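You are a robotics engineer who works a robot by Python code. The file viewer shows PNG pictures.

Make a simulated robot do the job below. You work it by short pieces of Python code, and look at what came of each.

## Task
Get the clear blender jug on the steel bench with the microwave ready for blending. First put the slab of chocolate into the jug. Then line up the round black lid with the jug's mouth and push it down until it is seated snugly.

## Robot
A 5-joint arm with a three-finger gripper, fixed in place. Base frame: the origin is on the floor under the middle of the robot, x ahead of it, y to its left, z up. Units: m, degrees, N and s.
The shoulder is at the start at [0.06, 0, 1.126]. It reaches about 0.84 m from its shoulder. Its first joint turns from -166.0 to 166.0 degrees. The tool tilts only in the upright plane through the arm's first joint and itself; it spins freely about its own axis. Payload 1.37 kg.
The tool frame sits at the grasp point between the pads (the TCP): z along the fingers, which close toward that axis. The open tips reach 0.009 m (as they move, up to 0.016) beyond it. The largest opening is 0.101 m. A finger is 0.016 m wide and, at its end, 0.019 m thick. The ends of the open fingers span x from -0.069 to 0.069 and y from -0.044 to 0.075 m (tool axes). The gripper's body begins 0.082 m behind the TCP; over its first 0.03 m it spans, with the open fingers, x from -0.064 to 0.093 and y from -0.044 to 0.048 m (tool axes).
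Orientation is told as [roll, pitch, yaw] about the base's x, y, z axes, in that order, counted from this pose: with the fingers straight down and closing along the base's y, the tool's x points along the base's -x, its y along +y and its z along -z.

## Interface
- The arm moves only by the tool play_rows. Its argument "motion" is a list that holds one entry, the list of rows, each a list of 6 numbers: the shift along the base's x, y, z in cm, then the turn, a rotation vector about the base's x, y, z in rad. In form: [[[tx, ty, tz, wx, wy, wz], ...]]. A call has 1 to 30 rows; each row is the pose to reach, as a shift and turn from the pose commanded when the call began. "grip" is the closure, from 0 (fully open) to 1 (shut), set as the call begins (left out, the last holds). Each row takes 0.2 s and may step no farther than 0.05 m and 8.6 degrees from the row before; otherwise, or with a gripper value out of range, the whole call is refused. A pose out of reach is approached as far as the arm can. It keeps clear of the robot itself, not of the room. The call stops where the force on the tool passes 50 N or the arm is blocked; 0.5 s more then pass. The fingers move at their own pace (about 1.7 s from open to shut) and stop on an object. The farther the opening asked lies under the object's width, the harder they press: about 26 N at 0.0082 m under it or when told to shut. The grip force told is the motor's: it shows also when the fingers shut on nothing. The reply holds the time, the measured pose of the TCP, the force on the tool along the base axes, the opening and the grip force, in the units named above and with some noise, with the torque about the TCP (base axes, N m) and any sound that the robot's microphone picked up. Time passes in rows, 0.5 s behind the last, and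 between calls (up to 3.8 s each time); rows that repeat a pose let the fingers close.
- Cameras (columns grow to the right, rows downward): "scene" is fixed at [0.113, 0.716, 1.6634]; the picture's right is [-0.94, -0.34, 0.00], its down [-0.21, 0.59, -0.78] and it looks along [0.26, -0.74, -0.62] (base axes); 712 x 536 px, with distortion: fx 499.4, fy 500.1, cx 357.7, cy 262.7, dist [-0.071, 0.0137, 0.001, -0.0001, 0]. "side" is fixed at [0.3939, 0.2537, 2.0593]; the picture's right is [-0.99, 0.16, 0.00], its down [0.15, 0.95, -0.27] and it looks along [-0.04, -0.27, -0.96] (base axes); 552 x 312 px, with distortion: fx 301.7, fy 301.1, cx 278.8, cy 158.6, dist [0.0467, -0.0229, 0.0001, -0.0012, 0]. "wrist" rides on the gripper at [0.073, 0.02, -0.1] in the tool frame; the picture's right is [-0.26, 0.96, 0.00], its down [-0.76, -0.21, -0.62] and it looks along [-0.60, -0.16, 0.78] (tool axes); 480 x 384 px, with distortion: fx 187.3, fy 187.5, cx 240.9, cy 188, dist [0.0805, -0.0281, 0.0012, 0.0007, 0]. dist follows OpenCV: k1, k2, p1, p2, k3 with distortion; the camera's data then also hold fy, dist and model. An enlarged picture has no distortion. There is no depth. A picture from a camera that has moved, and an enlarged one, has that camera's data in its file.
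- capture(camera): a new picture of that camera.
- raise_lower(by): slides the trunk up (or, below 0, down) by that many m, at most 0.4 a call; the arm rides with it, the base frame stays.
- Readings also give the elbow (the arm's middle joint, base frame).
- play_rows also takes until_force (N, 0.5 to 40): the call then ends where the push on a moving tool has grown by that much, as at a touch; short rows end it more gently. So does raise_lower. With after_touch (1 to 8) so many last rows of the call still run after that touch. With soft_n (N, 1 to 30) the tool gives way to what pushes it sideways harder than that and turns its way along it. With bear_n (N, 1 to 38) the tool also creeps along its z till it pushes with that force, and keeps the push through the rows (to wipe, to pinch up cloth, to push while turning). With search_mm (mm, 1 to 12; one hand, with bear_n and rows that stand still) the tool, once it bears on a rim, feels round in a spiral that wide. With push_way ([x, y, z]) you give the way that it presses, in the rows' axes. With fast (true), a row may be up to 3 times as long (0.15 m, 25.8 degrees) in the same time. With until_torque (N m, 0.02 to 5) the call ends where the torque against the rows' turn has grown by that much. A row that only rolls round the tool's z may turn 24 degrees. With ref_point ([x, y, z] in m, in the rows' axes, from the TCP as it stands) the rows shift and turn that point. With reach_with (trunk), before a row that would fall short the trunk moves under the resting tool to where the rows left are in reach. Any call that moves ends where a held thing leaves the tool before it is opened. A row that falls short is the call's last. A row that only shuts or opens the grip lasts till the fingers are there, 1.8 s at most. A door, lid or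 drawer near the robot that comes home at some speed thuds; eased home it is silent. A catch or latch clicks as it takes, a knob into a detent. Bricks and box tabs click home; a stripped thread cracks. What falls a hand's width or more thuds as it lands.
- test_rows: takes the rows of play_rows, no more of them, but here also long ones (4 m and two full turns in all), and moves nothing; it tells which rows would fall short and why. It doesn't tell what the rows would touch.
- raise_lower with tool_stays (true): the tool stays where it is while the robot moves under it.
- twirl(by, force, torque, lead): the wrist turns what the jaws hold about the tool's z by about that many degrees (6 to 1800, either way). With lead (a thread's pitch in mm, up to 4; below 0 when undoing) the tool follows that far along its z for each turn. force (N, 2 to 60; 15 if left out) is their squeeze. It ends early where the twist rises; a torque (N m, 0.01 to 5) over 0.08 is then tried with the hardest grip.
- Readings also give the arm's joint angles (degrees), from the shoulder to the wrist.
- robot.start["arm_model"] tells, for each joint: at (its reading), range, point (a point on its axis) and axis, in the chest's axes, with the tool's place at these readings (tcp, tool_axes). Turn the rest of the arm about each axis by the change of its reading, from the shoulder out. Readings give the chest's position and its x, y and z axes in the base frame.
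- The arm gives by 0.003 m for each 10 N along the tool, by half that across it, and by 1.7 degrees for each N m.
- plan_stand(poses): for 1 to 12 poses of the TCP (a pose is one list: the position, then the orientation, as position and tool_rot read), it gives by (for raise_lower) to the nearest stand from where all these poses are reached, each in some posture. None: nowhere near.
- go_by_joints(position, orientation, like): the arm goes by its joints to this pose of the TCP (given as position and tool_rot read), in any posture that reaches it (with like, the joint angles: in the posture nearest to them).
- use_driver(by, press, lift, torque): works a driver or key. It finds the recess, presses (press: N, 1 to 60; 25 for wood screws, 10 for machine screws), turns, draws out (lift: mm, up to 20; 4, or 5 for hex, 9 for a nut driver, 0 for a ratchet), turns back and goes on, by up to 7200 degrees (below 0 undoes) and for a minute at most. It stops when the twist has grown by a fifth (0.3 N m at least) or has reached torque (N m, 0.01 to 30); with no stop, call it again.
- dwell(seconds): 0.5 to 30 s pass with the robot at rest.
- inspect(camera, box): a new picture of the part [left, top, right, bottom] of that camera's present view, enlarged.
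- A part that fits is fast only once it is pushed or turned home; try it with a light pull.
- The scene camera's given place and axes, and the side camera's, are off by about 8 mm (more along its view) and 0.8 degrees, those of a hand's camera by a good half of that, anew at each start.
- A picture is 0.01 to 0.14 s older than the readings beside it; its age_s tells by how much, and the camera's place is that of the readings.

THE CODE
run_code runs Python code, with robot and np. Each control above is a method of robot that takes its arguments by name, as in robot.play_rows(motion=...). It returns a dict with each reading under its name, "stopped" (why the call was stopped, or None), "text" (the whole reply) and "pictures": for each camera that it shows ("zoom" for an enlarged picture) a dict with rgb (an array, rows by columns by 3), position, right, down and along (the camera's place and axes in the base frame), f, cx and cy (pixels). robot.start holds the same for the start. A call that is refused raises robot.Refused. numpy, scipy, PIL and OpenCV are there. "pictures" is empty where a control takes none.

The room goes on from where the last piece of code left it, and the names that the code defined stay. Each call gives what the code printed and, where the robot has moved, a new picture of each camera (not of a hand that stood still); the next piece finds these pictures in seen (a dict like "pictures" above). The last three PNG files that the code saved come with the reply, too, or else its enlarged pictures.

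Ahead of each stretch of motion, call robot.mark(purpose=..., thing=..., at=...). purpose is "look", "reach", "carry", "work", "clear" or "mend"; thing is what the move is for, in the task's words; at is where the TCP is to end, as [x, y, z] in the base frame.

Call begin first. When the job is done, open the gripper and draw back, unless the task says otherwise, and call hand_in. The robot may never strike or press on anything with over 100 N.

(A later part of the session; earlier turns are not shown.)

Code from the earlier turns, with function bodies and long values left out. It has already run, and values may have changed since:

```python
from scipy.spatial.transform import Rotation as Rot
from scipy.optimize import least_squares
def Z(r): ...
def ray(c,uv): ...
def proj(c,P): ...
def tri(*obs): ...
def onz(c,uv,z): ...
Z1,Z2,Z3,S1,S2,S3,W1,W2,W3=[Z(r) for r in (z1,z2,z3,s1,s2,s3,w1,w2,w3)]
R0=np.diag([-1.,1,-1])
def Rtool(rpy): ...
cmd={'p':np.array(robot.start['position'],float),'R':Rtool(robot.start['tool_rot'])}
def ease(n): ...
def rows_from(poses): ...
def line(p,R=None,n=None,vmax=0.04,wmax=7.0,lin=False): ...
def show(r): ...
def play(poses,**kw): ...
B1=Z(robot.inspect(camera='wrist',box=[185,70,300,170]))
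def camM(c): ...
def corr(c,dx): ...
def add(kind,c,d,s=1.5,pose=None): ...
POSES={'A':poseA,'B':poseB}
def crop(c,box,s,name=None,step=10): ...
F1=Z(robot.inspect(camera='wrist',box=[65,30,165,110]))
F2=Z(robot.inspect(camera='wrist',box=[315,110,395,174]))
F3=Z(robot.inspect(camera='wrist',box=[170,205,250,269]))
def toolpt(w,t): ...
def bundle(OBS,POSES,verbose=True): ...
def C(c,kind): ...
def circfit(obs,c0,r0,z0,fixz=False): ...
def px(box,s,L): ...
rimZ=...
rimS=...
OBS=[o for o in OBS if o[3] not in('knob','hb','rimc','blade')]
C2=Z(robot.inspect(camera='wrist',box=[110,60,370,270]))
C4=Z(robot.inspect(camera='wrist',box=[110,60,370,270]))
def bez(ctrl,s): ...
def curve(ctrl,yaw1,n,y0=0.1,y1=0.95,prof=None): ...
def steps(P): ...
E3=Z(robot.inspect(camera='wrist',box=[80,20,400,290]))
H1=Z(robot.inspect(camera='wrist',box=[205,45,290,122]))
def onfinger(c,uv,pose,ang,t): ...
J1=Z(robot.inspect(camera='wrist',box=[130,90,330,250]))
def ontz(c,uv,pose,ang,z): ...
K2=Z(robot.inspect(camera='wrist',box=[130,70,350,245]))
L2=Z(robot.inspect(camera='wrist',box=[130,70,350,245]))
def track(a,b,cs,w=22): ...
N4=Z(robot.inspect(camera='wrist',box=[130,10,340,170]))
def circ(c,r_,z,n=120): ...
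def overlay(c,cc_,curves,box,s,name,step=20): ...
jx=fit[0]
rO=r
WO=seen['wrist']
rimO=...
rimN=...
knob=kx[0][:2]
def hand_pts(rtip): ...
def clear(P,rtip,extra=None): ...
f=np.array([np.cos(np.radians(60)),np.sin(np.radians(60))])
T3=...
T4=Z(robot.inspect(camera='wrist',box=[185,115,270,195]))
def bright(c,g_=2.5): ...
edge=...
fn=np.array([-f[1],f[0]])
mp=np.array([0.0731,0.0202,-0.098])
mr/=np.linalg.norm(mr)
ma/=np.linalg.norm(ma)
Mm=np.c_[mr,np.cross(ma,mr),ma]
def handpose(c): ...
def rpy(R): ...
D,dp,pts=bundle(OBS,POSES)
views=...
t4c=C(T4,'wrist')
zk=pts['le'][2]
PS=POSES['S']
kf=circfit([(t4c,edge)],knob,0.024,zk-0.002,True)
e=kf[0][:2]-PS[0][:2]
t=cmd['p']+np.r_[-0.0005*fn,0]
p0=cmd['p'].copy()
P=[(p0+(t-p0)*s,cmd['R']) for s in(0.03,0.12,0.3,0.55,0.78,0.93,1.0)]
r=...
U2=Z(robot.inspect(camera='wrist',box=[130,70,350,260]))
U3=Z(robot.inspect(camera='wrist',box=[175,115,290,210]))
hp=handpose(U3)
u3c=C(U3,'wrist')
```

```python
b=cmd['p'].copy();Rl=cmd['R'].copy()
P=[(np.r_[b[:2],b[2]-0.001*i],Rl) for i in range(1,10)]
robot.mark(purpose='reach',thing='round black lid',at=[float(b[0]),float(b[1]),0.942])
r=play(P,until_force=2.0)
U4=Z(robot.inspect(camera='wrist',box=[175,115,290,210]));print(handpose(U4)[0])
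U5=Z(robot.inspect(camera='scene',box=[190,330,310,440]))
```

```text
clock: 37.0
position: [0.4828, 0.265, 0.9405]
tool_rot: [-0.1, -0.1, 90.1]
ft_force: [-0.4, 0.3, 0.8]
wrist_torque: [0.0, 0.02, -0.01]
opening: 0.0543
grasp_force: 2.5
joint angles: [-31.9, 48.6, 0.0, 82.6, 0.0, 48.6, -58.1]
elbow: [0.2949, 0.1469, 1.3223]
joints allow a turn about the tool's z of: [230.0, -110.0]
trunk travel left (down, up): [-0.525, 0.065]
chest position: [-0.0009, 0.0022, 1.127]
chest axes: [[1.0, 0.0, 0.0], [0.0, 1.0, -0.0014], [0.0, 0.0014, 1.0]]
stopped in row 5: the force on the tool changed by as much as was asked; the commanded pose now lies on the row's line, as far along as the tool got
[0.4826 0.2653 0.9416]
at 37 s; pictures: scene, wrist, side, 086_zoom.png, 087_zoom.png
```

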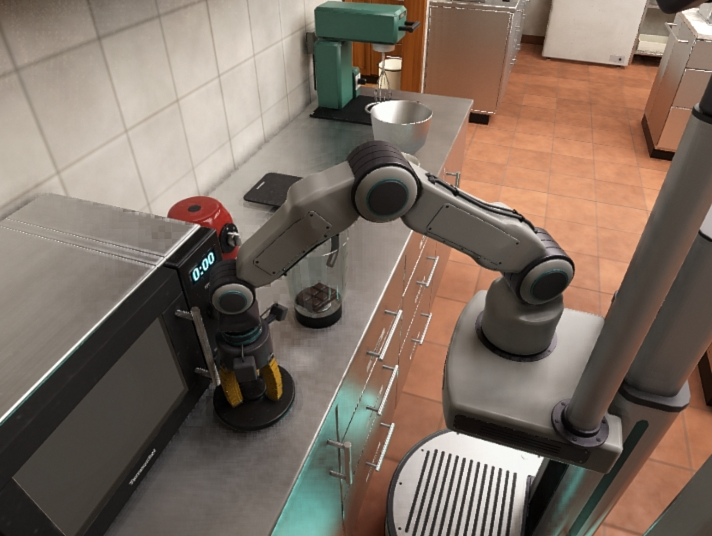

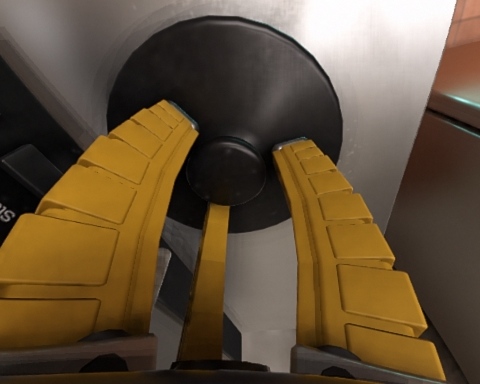

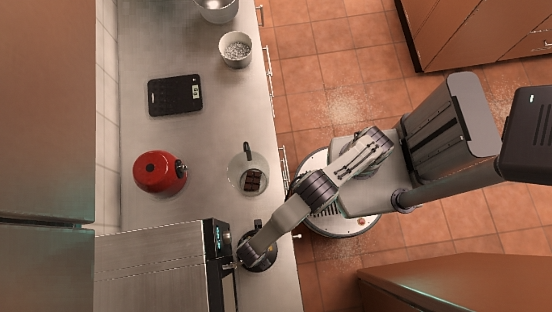

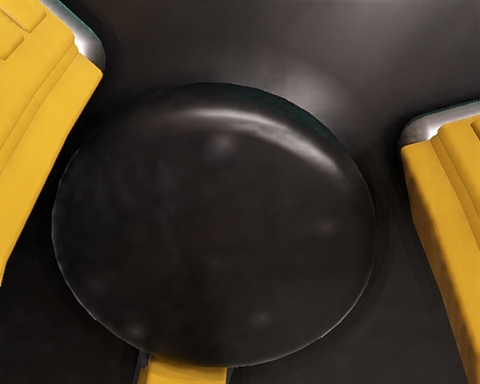

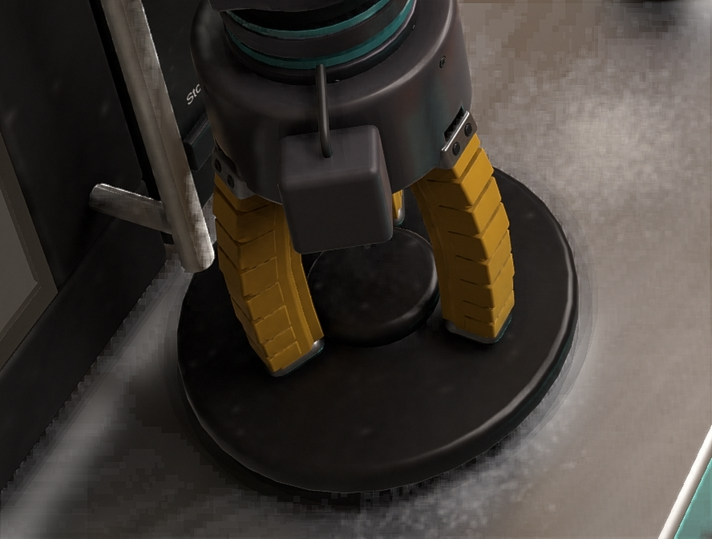

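```python
cmd['p']=np.r_[b[:2],0.941];cmd['R']=Rl.copy()
t=cmd['p']+[0,0,0.0002]
r=play([(t,Rl)]*3,grip=0.545)
V0=Z(robot.inspect(camera='wrist',box=[90,5,360,240]));
V1=Z(robot.inspect(camera='wrist',box=[175,115,290,210]));hp=handpose(V1);print(hp[0])
overlay(bright(V1),C(V1,'wrist'),[(circ(hp[0],0.0245,0.9366),'red'),(np.array([[hp[0][0],hp[0][1],0.9386]]),'cyan')],(0,0,480,384),3,'a.png')
overlay(V0,C(V0,'wrist'),[(circ(hp[0],0.0734,0.917),'red')],(0,0,480,384),3,'b.png')
```

```text
clock: 38.1
position: [0.4823, 0.2651, 0.9415]
tool_rot: [0.0, 0.1, 90.2]
ft_force: [-0.4, 0.1, 1.8]
mean force: [-0.59, 0.16, 0.98]
wrist_torque: [-0.04, 0.0, -0.01]
opening: 0.0466
grasp_force: 9.1
joint angles: [-31.9, 48.6, 0.0, 82.5, 0.0, 49.0, -58.2]
elbow: [0.2951, 0.1458, 1.3218]
joints allow a turn about the tool's z of: [230.0, -110.0]
trunk travel left (down, up): [-0.525, 0.065]
chest position: [-0.0009, 0.0022, 1.127]
chest axes: [[1.0, 0.0, 0.0], [0.0, 1.0, -0.0014], [0.0, 0.0014, 1.0]]
[0.483  0.2655 0.9423]
at 38 s; pictures: scene, wrist, side, a.png, b.png
```

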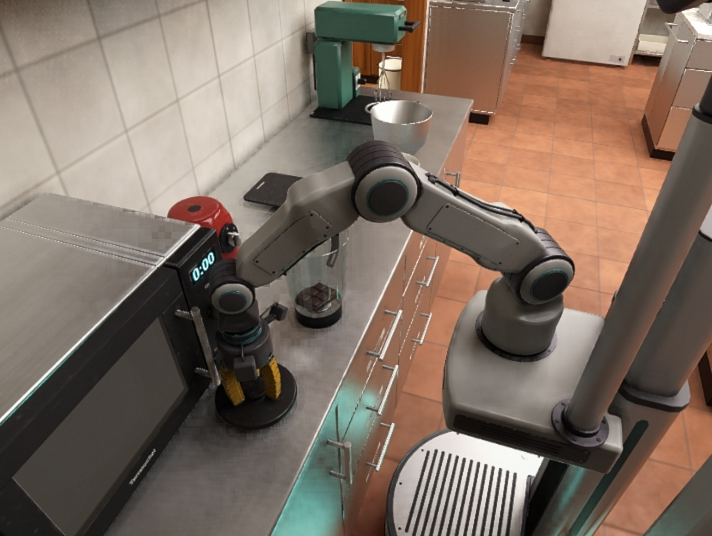

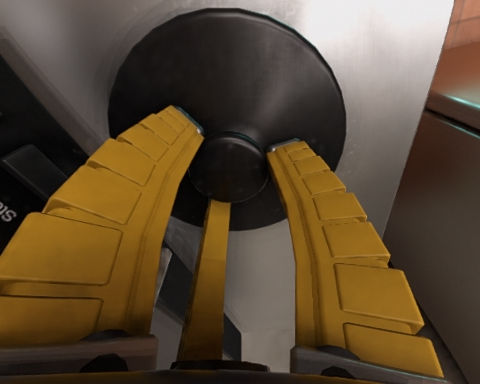

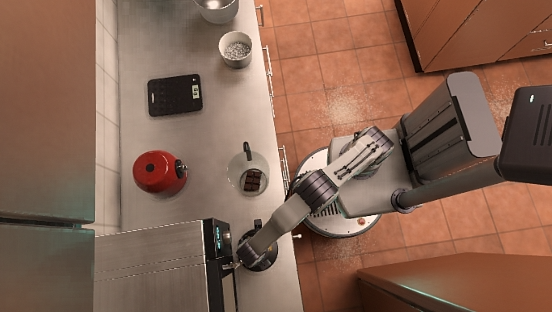

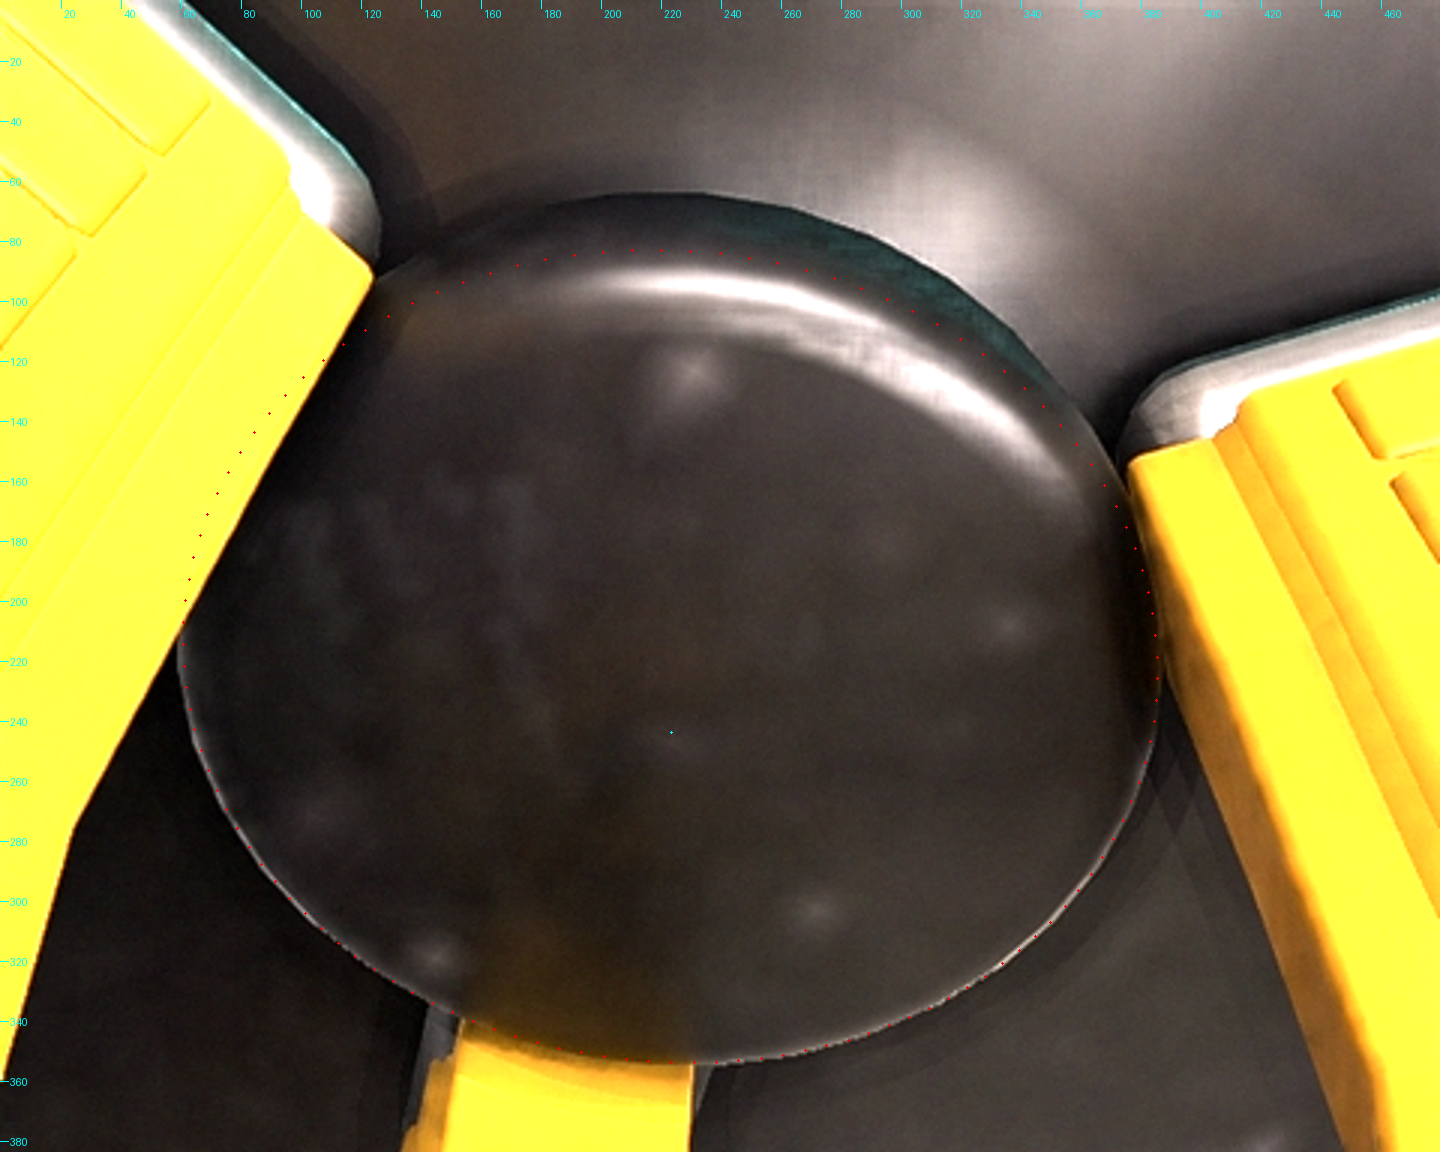

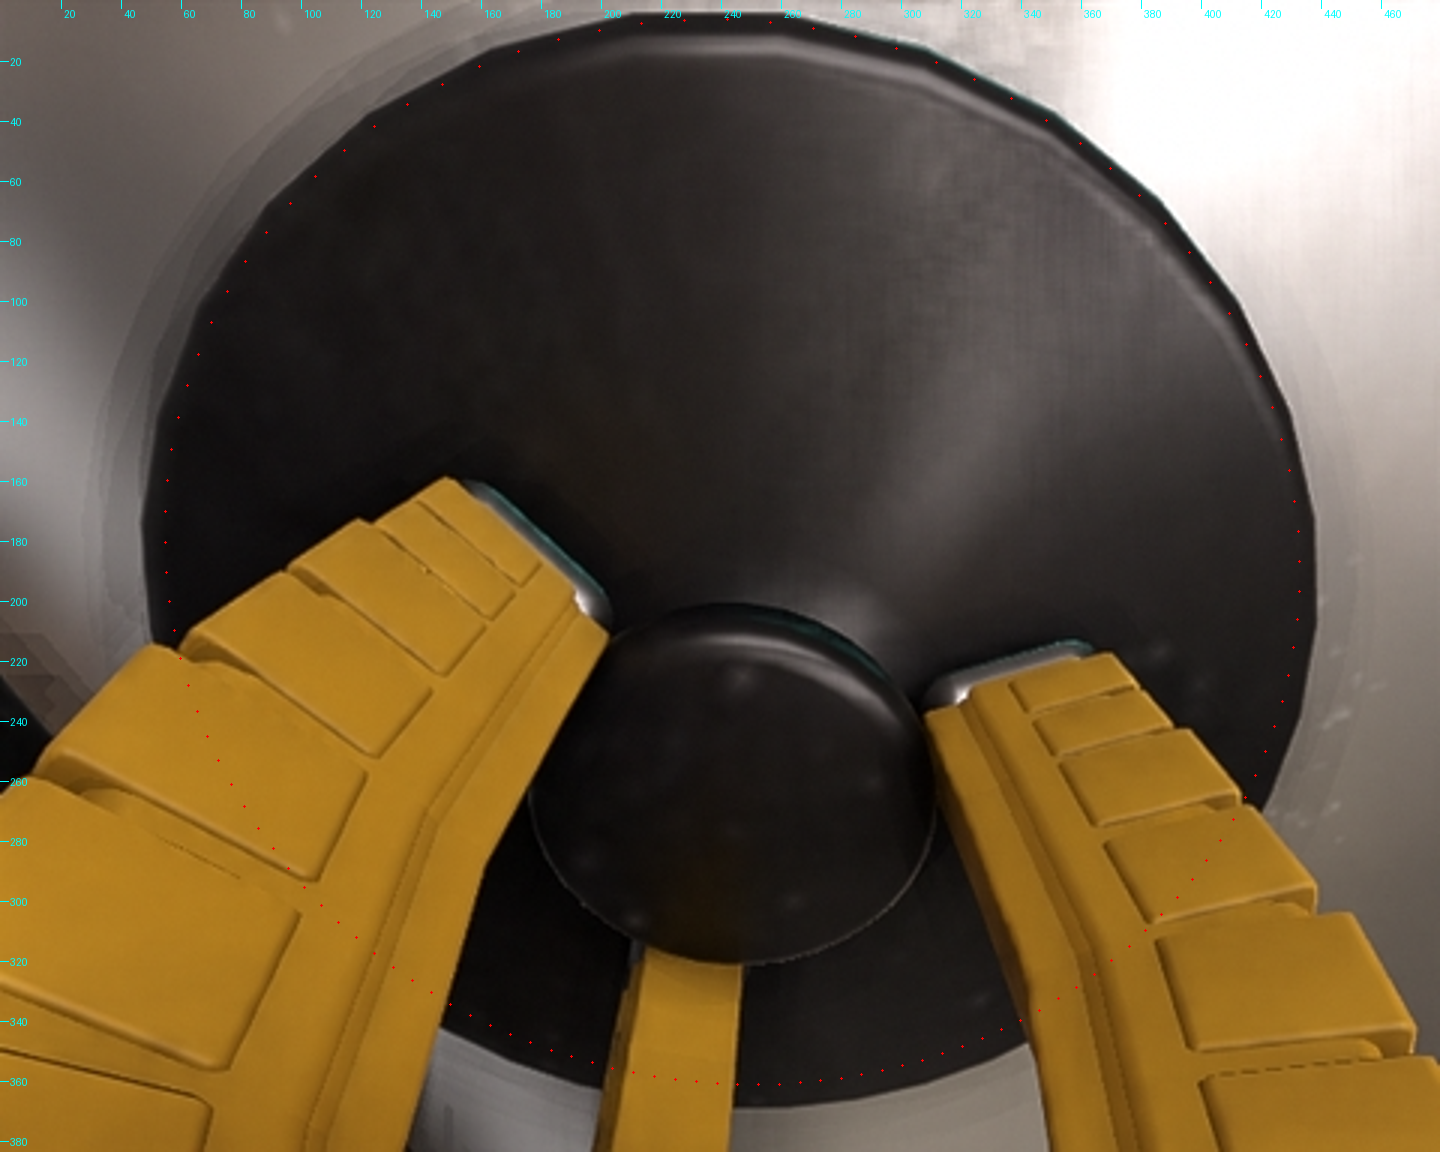

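```python
p0=cmd['p'].copy();t=np.array([0.447,0.243,0.96])
P=[(p0,Rl)]*2+curve([p0,p0+[-0.002,-0.001,0.012],t-[-0.012,-0.008,0.006],t],90,7)
lidpts=np.array([[0.0745*np.cos(a),0.0745*np.sin(a),z] for a in np.radians(np.arange(0,360,5)) for z in(0.018,0.028)]+[[0.067*np.cos(a),0.067*np.sin(a),0.041] for a in np.radians(np.arange(0,360,5))])
clear(P,0.025,lidpts)
robot.mark(purpose='carry',thing='round black lid',at=[0.466,0.017,1.133])
r=play(P,grip=0.582)
V2=Z(robot.inspect(camera='wrist',box=[175,115,290,210]))
print(track(V1,V2,[(231,125),(271,302),(146,318),(336,208),(220,68)],w=16))
V3=Z(robot.inspect(camera='scene',box=[210,310,340,430]))
```

```text
[0.4826 0.2636 0.9412] 90.0 handle 0.008 dial 0.028 front 0.009 jug 0.082
[0.4826 0.2636 0.9412] 90.0 handle 0.008 dial 0.028 front 0.009 jug 0.082
[0.4821 0.2634 0.9431] 90.0 handle 0.009 dial 0.028 front 0.009 jug 0.082
[0.4777 0.261  0.9485] 90.0 handle 0.014 dial 0.031 front 0.014 jug 0.079
[0.4702 0.2569 0.9523] 90.0 handle 0.022 dial 0.038 front 0.021 jug 0.075
[0.4623 0.2524 0.9548] 90.0 handle 0.021 dial 0.044 front 0.029 jug 0.071
[0.4545 0.2478 0.9571] 90.0 handle 0.022 dial 0.051 front 0.037 jug 0.067
[0.4485 0.244  0.9593] 90.0 handle 0.025 dial 0.057 front 0.043 jug 0.064
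[0.447 0.243 0.96 ] 90.0 handle 0.026 dial 0.058 front 0.044 jug 0.063
clock: 40.3
position: [0.4469, 0.2435, 0.9605]
tool_rot: [0.0, 0.1, 90.2]
ft_force: [-0.3, 0.3, -0.1]
wrist_torque: [0.03, 0.0, 0.01]
opening: 0.0448
grasp_force: 14.2
joint angles: [-32.0, 40.8, 0.0, 94.5, 0.0, 44.7, -58.1]
elbow: [0.2708, 0.132, 1.3563]
joints allow a turn about the tool's z of: [230.0, -110.0]
trunk travel left (down, up): [-0.525, 0.065]
chest position: [-0.0009, 0.0022, 1.127]
chest axes: [[1.0, 0.0, 0.0], [0.0, 1.0, -0.0014], [0.0, 0.0014, 1.0]]
[(0, -1, 0.98), (0, -2, 0.93), (1, -1, 0.95), (0, -2, 0.94), (-3, -1, 0.98)]
at 40 s; pictures: scene, wrist, side, 094_zoom.png, 095_zoom.png
```

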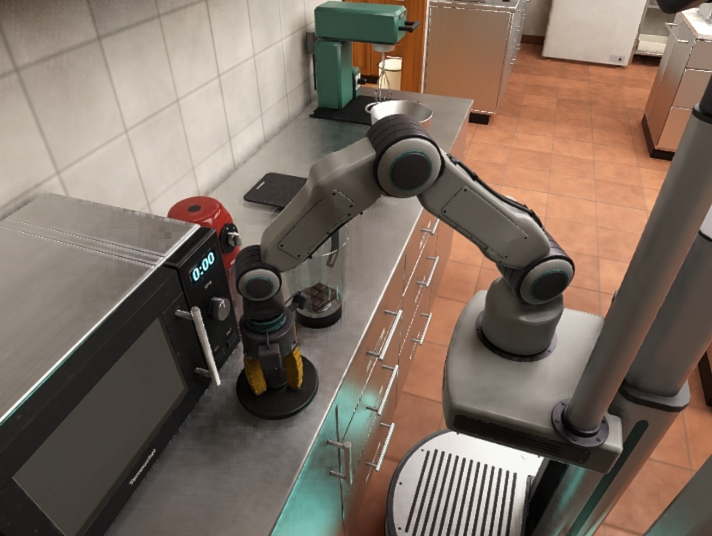

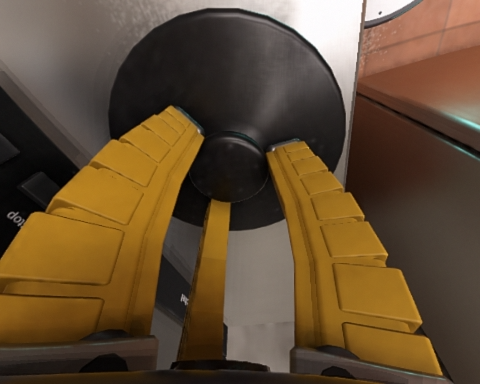

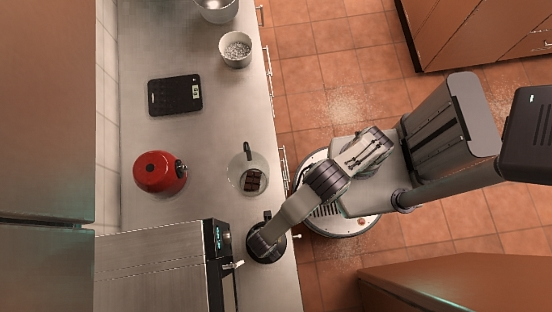

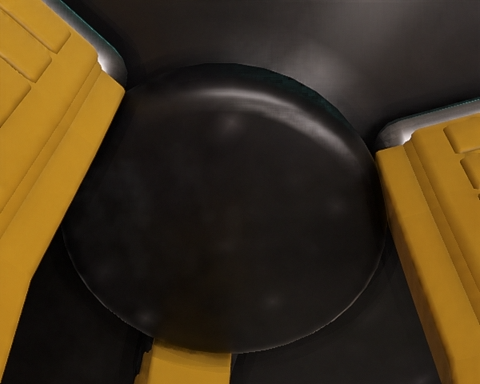

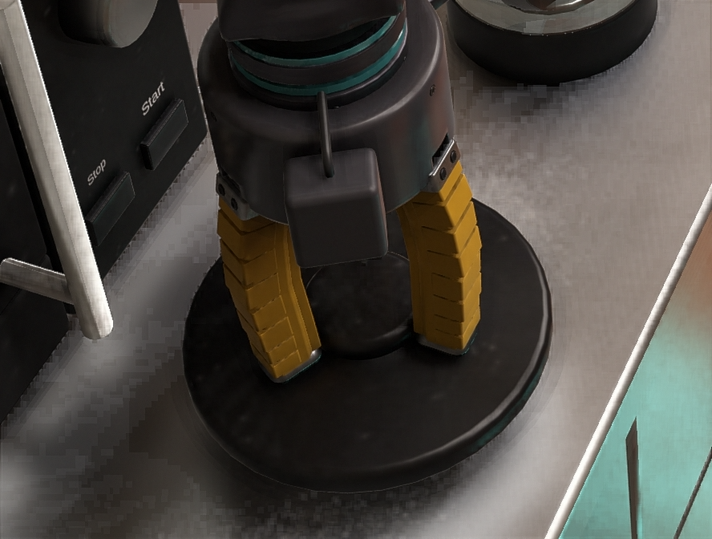

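```python
V4=Z(robot.inspect(camera='wrist',box=[175,115,290,210]));ck=[(231,125),(271,302),(146,318),(336,208)]
tr=track(V2,V4,ck,w=16);print(tr)
z1c,s1c=C(Z1,'scene'),C(S1,'side')
print(circfit([(z1c,rimZ),(s1c,rimS)],(0.466,0.017),0.065,1.1))
for z in(1.1045,1.1064):
    print(z,circfit([(C(WO,'wrist'),rimO)],jx,0.069,z,True)[0],circfit([(C(N4,'wrist'),rimN)],jx,0.069,z,True)[0])
print(handpose(WO)[0],rO['position'])
p0=cmd['p'].copy();goal=np.array([0.4663,0.0163,1.163])
P=curve([p0,p0+[0,0,0.16],[0.447,0.245,1.22],[0.466,0.04,1.235],goal],60,20)
clear(P,0.025,lidpts);print(steps(P))
```

```text
[(0, 0, 0.99), (0, 0, 0.96), (0, 0, 0.99), (0, 0, 0.96)]
(array([0.4661, 0.0166, 0.0685, 1.1049]), 0.0006038443769422536)
1.1045 [0.4674 0.0168 0.0717 1.1045] [0.4675 0.0157 0.0698 1.1045]
1.1064 [0.4649 0.016  0.069  1.1064] [0.4666 0.0154 0.0688 1.1064]
[0.465  0.0165 1.0635] [0.466, 0.0172, 1.063]
[0.447  0.243  0.9621] 90.0 handle 0.025 dial 0.058 front 0.044 jug 0.063
[0.447  0.243  0.9677] 90.0 handle 0.022 dial 0.058 front 0.044 jug 0.063
[0.447  0.243  0.9796] 90.0 handle 0.021 dial 0.058 front 0.044 jug 0.063
[0.447  0.2428 0.9987] 90.0 handle 0.021 dial 0.059 front 0.044 jug 0.063
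[0.4471 0.2422 1.024 ] 89.7 handle 0.021 dial 0.044 front 0.044 jug 0.063
[0.4473 0.2403 1.0528] 88.4 handle 0.022 dial 0.031 front 0.044 jug 0.073
[0.4477 0.2362 1.082 ] 86.1 handle 0.024 dial 0.029 front 0.044 jug 0.077
[0.4484 0.2287 1.1105] 83.3 handle 0.028 dial 0.028 front 0.043 jug 0.070
[0.4495 0.2168 1.1373] 79.9 handle 0.035 dial 0.037 front 0.042 jug 0.058
[0.4511 0.1995 1.1611] 76.3 handle 0.046 dial 0.049 front 0.040 jug 0.048
[0.4531 0.1772 1.1801] 72.6 handle 0.063 dial 0.066 front 0.038 jug 0.041
[0.4555 0.151  1.1934] 69.0 handle 0.086 dial 0.082 front 0.036 jug 0.045
[0.458  0.1227 1.201 ] 65.8 handle 0.112 dial 0.096 front 0.039 jug 0.053
[0.4605 0.0935 1.203 ] 63.1 handle 0.138 dial 0.110 front 0.049 jug 0.055
[0.4629 0.0651 1.1993] 61.2 handle 0.163 dial 0.122 front 0.064 jug 0.051
[0.4647 0.0416 1.1905] 60.2 handle 0.183 dial 0.132 front 0.080 jug 0.043
[0.4658 0.0264 1.1793] 60.0 handle 0.197 dial 0.137 front 0.091 jug 0.031
[0.4662 0.0194 1.1699] 60.0 handle 0.203 dial 0.137 front 0.096 jug 0.022
[0.4663 0.017  1.1649] 60.0 handle 0.206 dial 0.137 front 0.098 jug 0.017
[0.4663 0.0163 1.163 ] 60.0 handle 0.206 dial 0.136 front 0.099 jug 0.015
(np.float64(0.029458368737799945), np.float64(3.6951702015062464))
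at 40 s; pictures: 097_zoom.png
```

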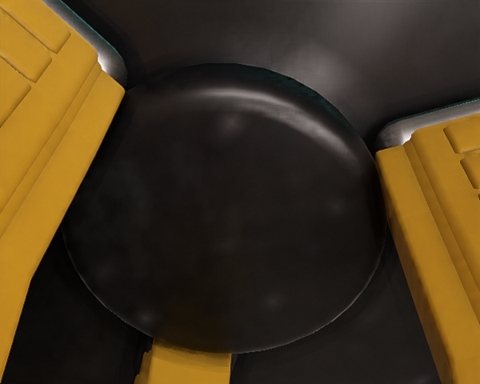

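```python
robot.mark(purpose='carry',thing='round black lid',at=[0.4663,0.0163,1.147])
r=play(P);rW=r
X0=Z(robot.inspect(camera='wrist',box=[175,115,290,210]));print(track(V2,X0,ck,w=16),handpose(X0)[0],rpy(handpose(X0)[1]))
X1=Z(robot.inspect(camera='scene',box=[255,185,375,275]))
X2=Z(robot.inspect(camera='side',box=[205,140,295,205]))
X3=Z(robot.inspect(camera='wrist',box=[60,0,400,270]))
```

```text
clock: 44.7
position: [0.4668, 0.0175, 1.164]
tool_rot: [-0.1, 0.0, 59.9]
ft_force: [0.0, -1.1, -0.5]
wrist_torque: [0.0, 0.01, -0.01]
opening: 0.0448
grasp_force: 14.9
joint angles: [-2.3, 19.1, 0.0, 86.2, 0.0, 74.6, -57.7]
elbow: [0.2034, 0.009, 1.436]
joints allow a turn about the tool's z of: [230.0, -110.0]
trunk travel left (down, up): [-0.525, 0.065]
chest position: [-0.0001, 0.001, 1.126]
chest axes: [[1.0, 0.0, 0.0], [0.0, 1.0, -0.0007], [0.0, 0.0007, 1.0]]
[(0, 0, 0.98), (0, 0, 0.93), (0, 0, 0.85), (1, 1, 0.93)] [0.4657 0.0177 1.1637] [ 0.0401  0.1437 59.9632]
at 45 s; pictures: scene, wrist, side, 100_zoom.png, 101_zoom.png, 102_zoom.png
```

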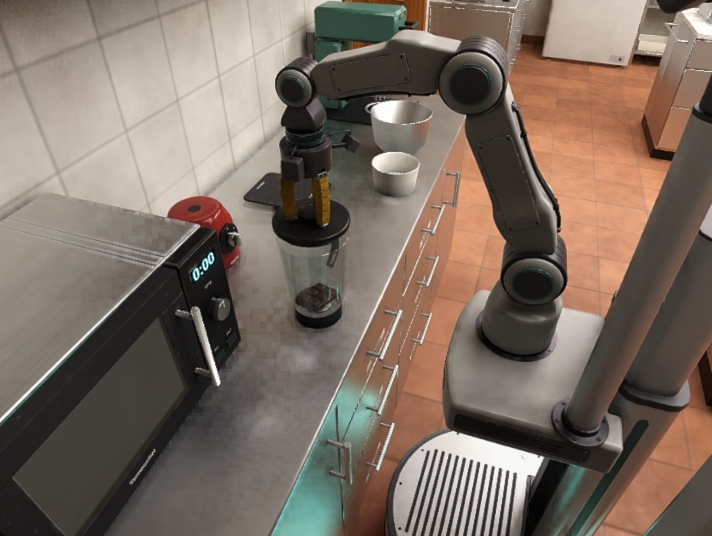

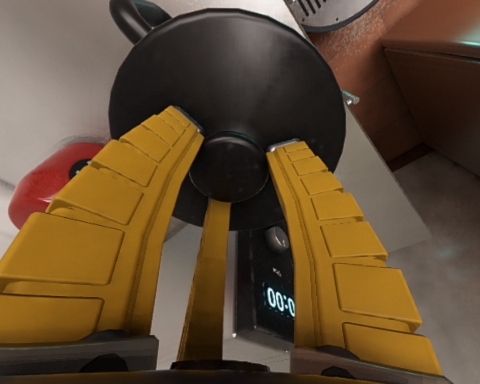

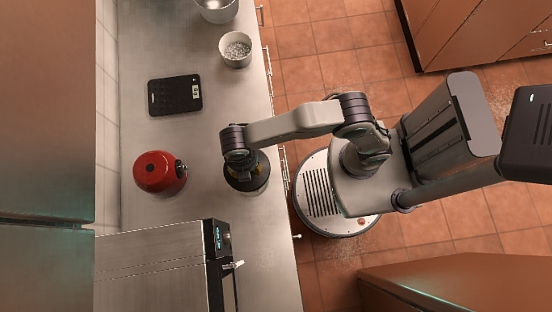

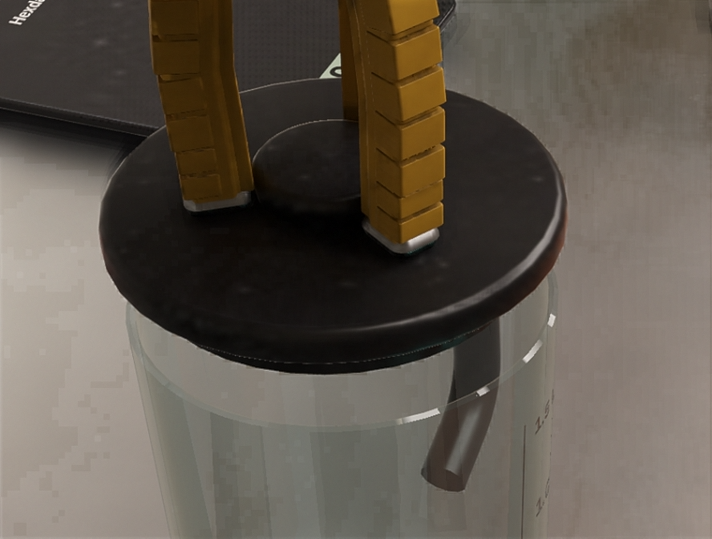

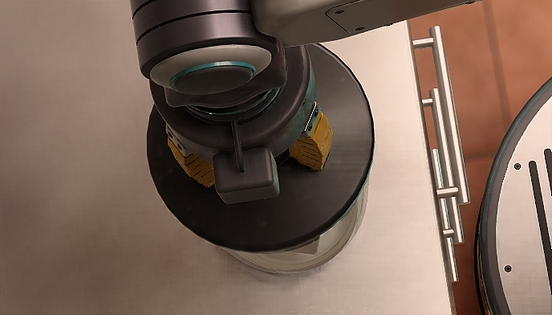

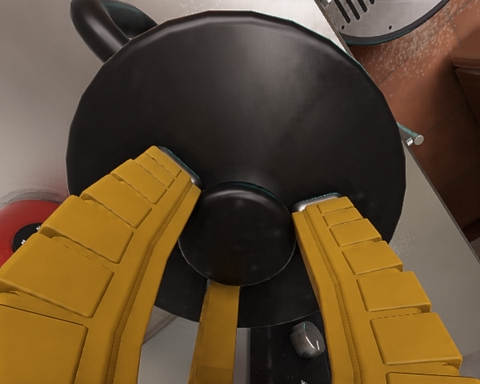

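```python
x1c,x2c=C(X1,'scene'),C(X2,'side');hc=np.array([0.4663,0.0173]);hz=1.1638
overlay(bright(X1,1.5),x1c,[(circ(hc,0.0738,hz-0.0255),'red'),(circ(hc,0.0738,hz-0.020),'magenta'),(circ(hc,0.065,hz-0.0405),'cyan'),(circ((0.4661,0.0166),0.0685,1.1049),'yellow')],(80,60,590,450),3,'a.png')
overlay(X2,x2c,[(circ(hc,0.0738,hz-0.022),'red'),(circ((0.4661,0.0166),0.0695,1.1049),'yellow')],(130,25,400,290),5,'b.png')
```

```text
at 45 s; pictures: a.png, b.png
```

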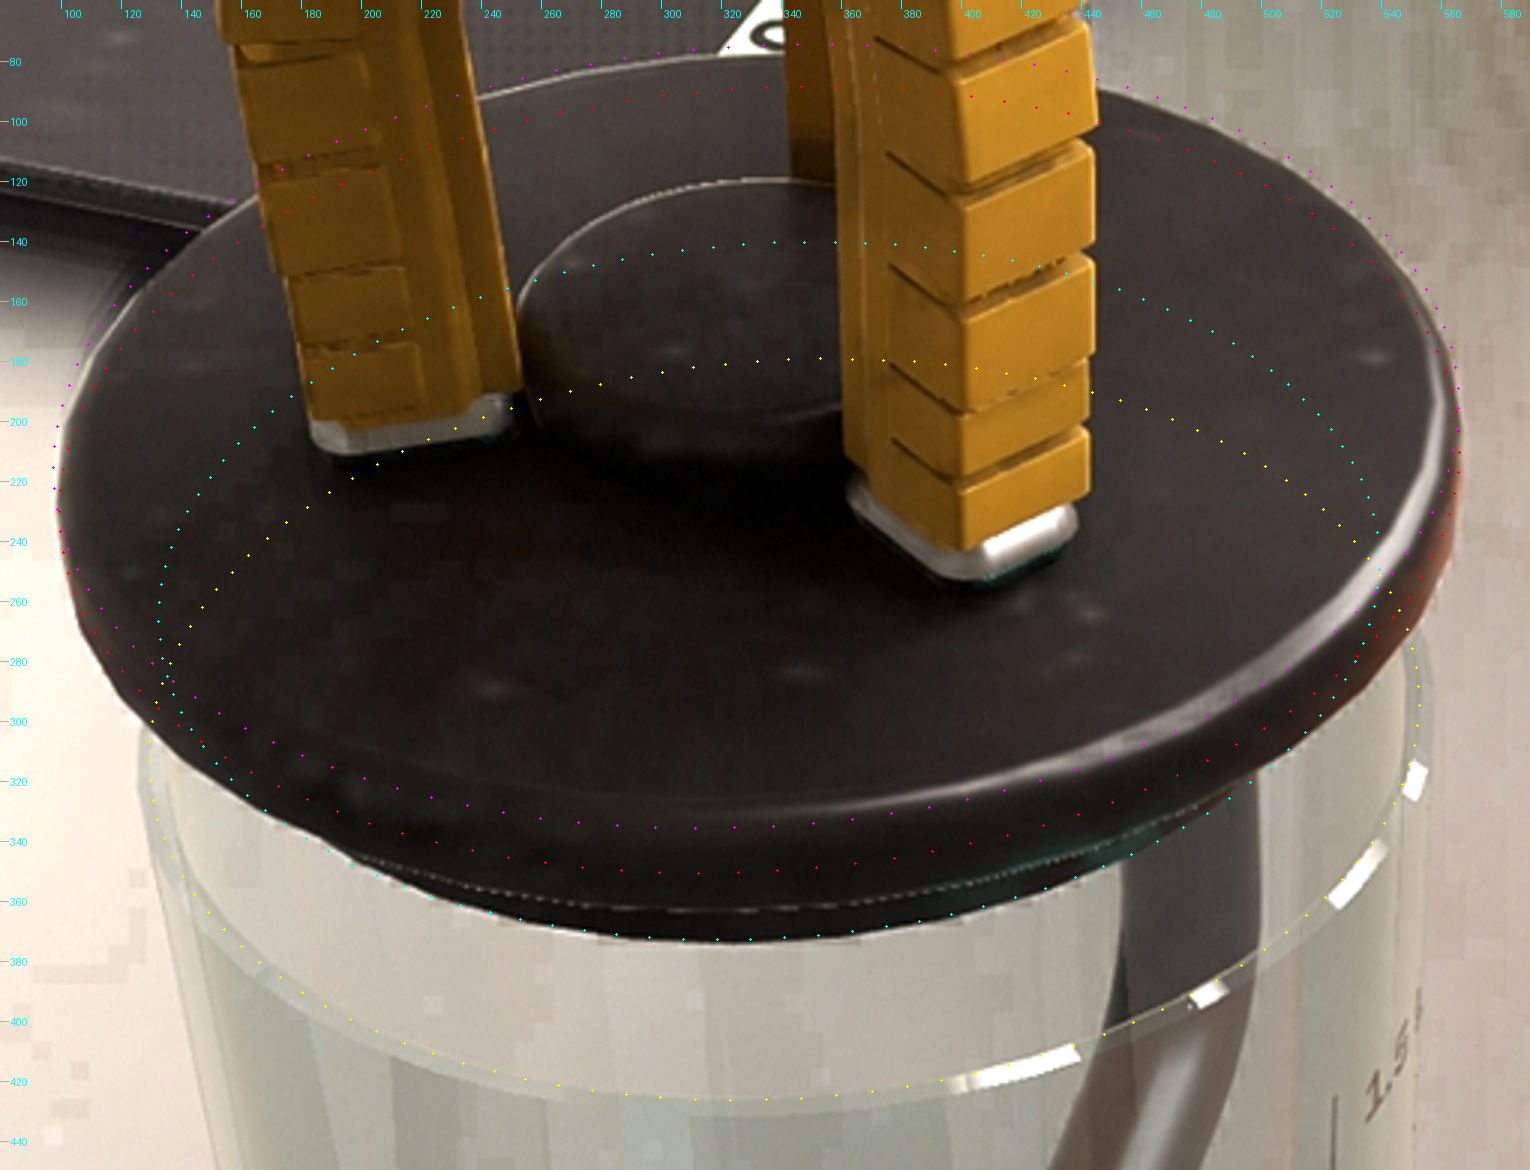

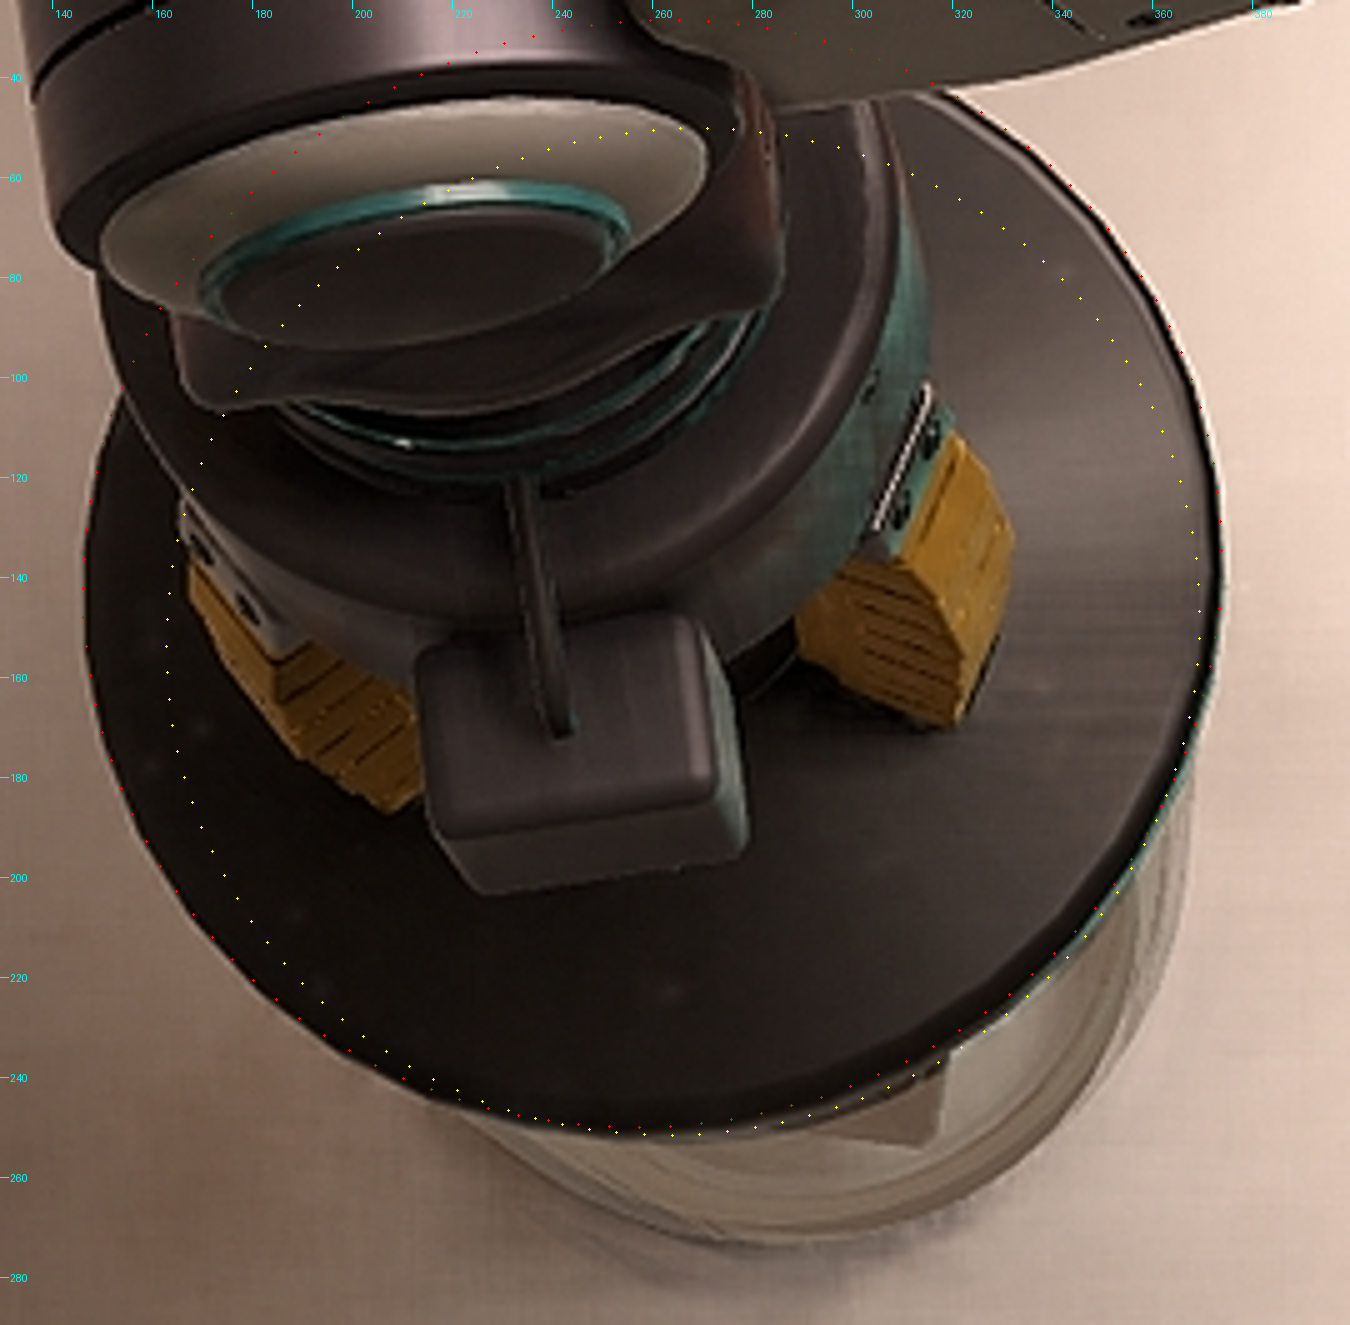

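```python
b=cmd['p']+[-0.0002,-0.0006,0];Rj=cmd['R'].copy()
zs=[1.160,1.156,1.152,1.149,1.147]+list(np.arange(1.1455,1.130,-0.0015))
P=[(np.r_[b[:2],z],Rj) for z in zs]
robot.mark(purpose='work',thing='round black lid',at=[float(b[0]),float(b[1]),1.135])
r=play(P,until_force=6.0)
Y0=Z(robot.inspect(camera='wrist',box=[175,115,290,210]));print(track(V2,Y0,ck,w=16),handpose(Y0)[0],rpy(handpose(Y0)[1]))
Y1=Z(robot.inspect(camera='scene',box=[255,190,375,280]))
```

```text
clock: 48.6
position: [0.4667, 0.0174, 1.1344]
tool_rot: [-0.1, 0.0, 60.0]
ft_force: [1.2, 1.0, 1.0]
wrist_torque: [0.0, 0.01, -0.02]
opening: 0.0448
grasp_force: 14.9
joint angles: [-2.1, 19.9, 0.0, 91.2, 0.0, 68.8, -57.8]
elbow: [0.2101, 0.007, 1.4304]
joints allow a turn about the tool's z of: [230.0, -110.0]
trunk travel left (down, up): [-0.525, 0.065]
chest position: [-0.0002, 0.0011, 1.126]
chest axes: [[1.0, 0.0, 0.0002], [0.0, 1.0, -0.0008], [-0.0002, 0.0008, 1.0]]
stopped in row 16: the force on the tool changed by as much as was asked; the commanded pose now lies on the row's line, as far along as the tool got
[(0, 1, 0.98), (-1, 0, 0.93), (-2, -1, 0.85), (1, 1, 0.93)] [0.4645 0.0161 1.1346] [-0.0648  0.0917 59.9178]
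at 49 s; pictures: scene, wrist, side, 105_zoom.png, 106_zoom.png
```

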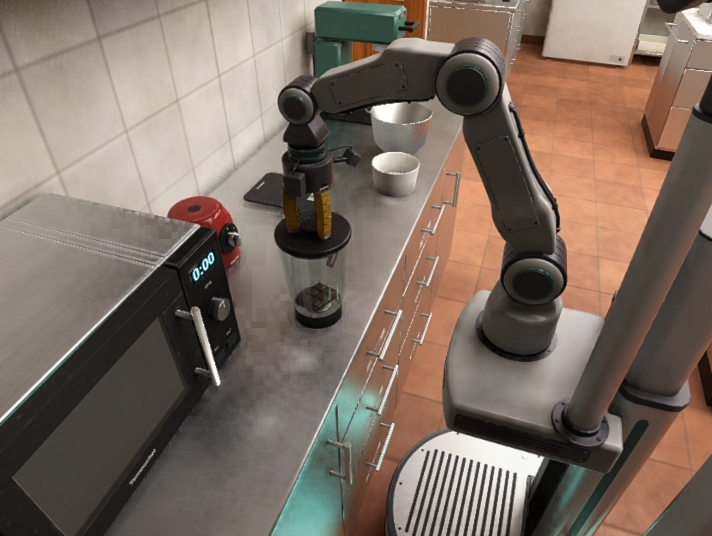

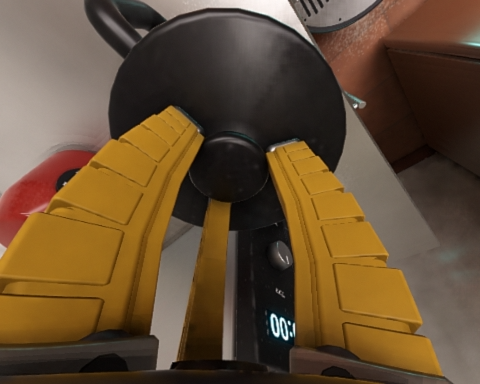

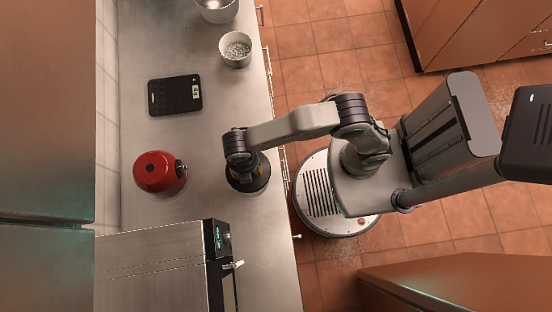

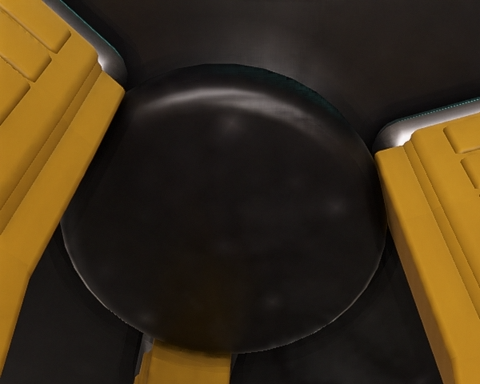

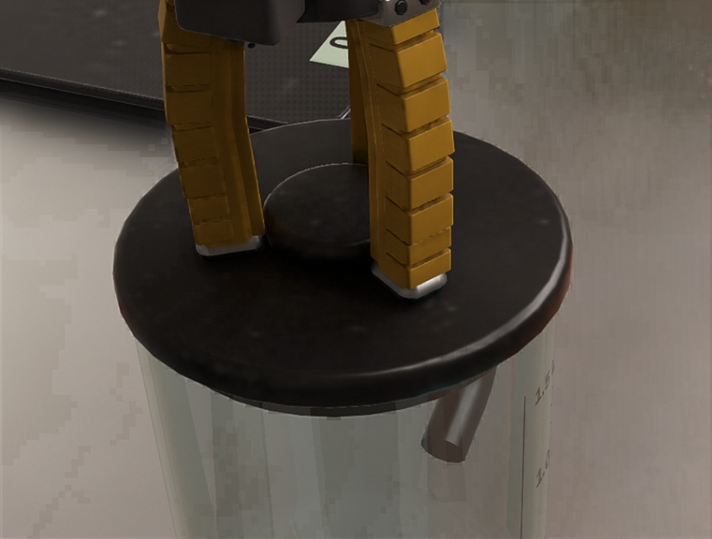

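```python
cmd['p']=np.r_[b[:2],1.1344];cmd['R']=Rj.copy()
robot.mark(purpose='work',thing='round black lid',at=[float(b[0]),float(b[1]),1.133])
r=robot.play_rows(motion=[[[0,0,0,0,0,0]]*7],bear_n=28);show(r);rP=r
Y2=Z(robot.inspect(camera='wrist',box=[175,115,290,210]));print(track(V2,Y2,ck,w=16),handpose(Y2)[0],rpy(handpose(Y2)[1]))
Y3=Z(robot.inspect(camera='scene',box=[255,190,375,280]))
```

```text
clock: 50.3
position: [0.4647, 0.0167, 1.1333]
tool_rot: [-0.7, -0.4, 59.9]
ft_force: [-0.2, -1.6, 28.5]
mean force: [-0.28, -0.39, 21.53]
wrist_torque: [0.01, 0.19, 0.01]
opening: 0.0466
grasp_force: 24.5
joint angles: [-2.2, 19.8, 0.0, 91.9, 0.0, 67.7, -57.7]
elbow: [0.2067, 0.0076, 1.4308]
joints allow a turn about the tool's z of: [230.0, -110.0]
trunk travel left (down, up): [-0.525, 0.065]
chest position: [-0.0023, 0.0, 1.1263]
chest axes: [[1.0, 0.0, 0.0018], [0.0, 1.0, -0.0005], [-0.0018, 0.0005, 1.0]]
[(-1, 6, 0.98), (-1, 5, 0.93), (-2, 4, 0.85), (1, 7, 0.93)] [0.4669 0.0164 1.1347] [-0.6701 -0.4086 59.9444]
at 50 s; pictures: scene, wrist, side, 109_zoom.png, 110_zoom.png
```

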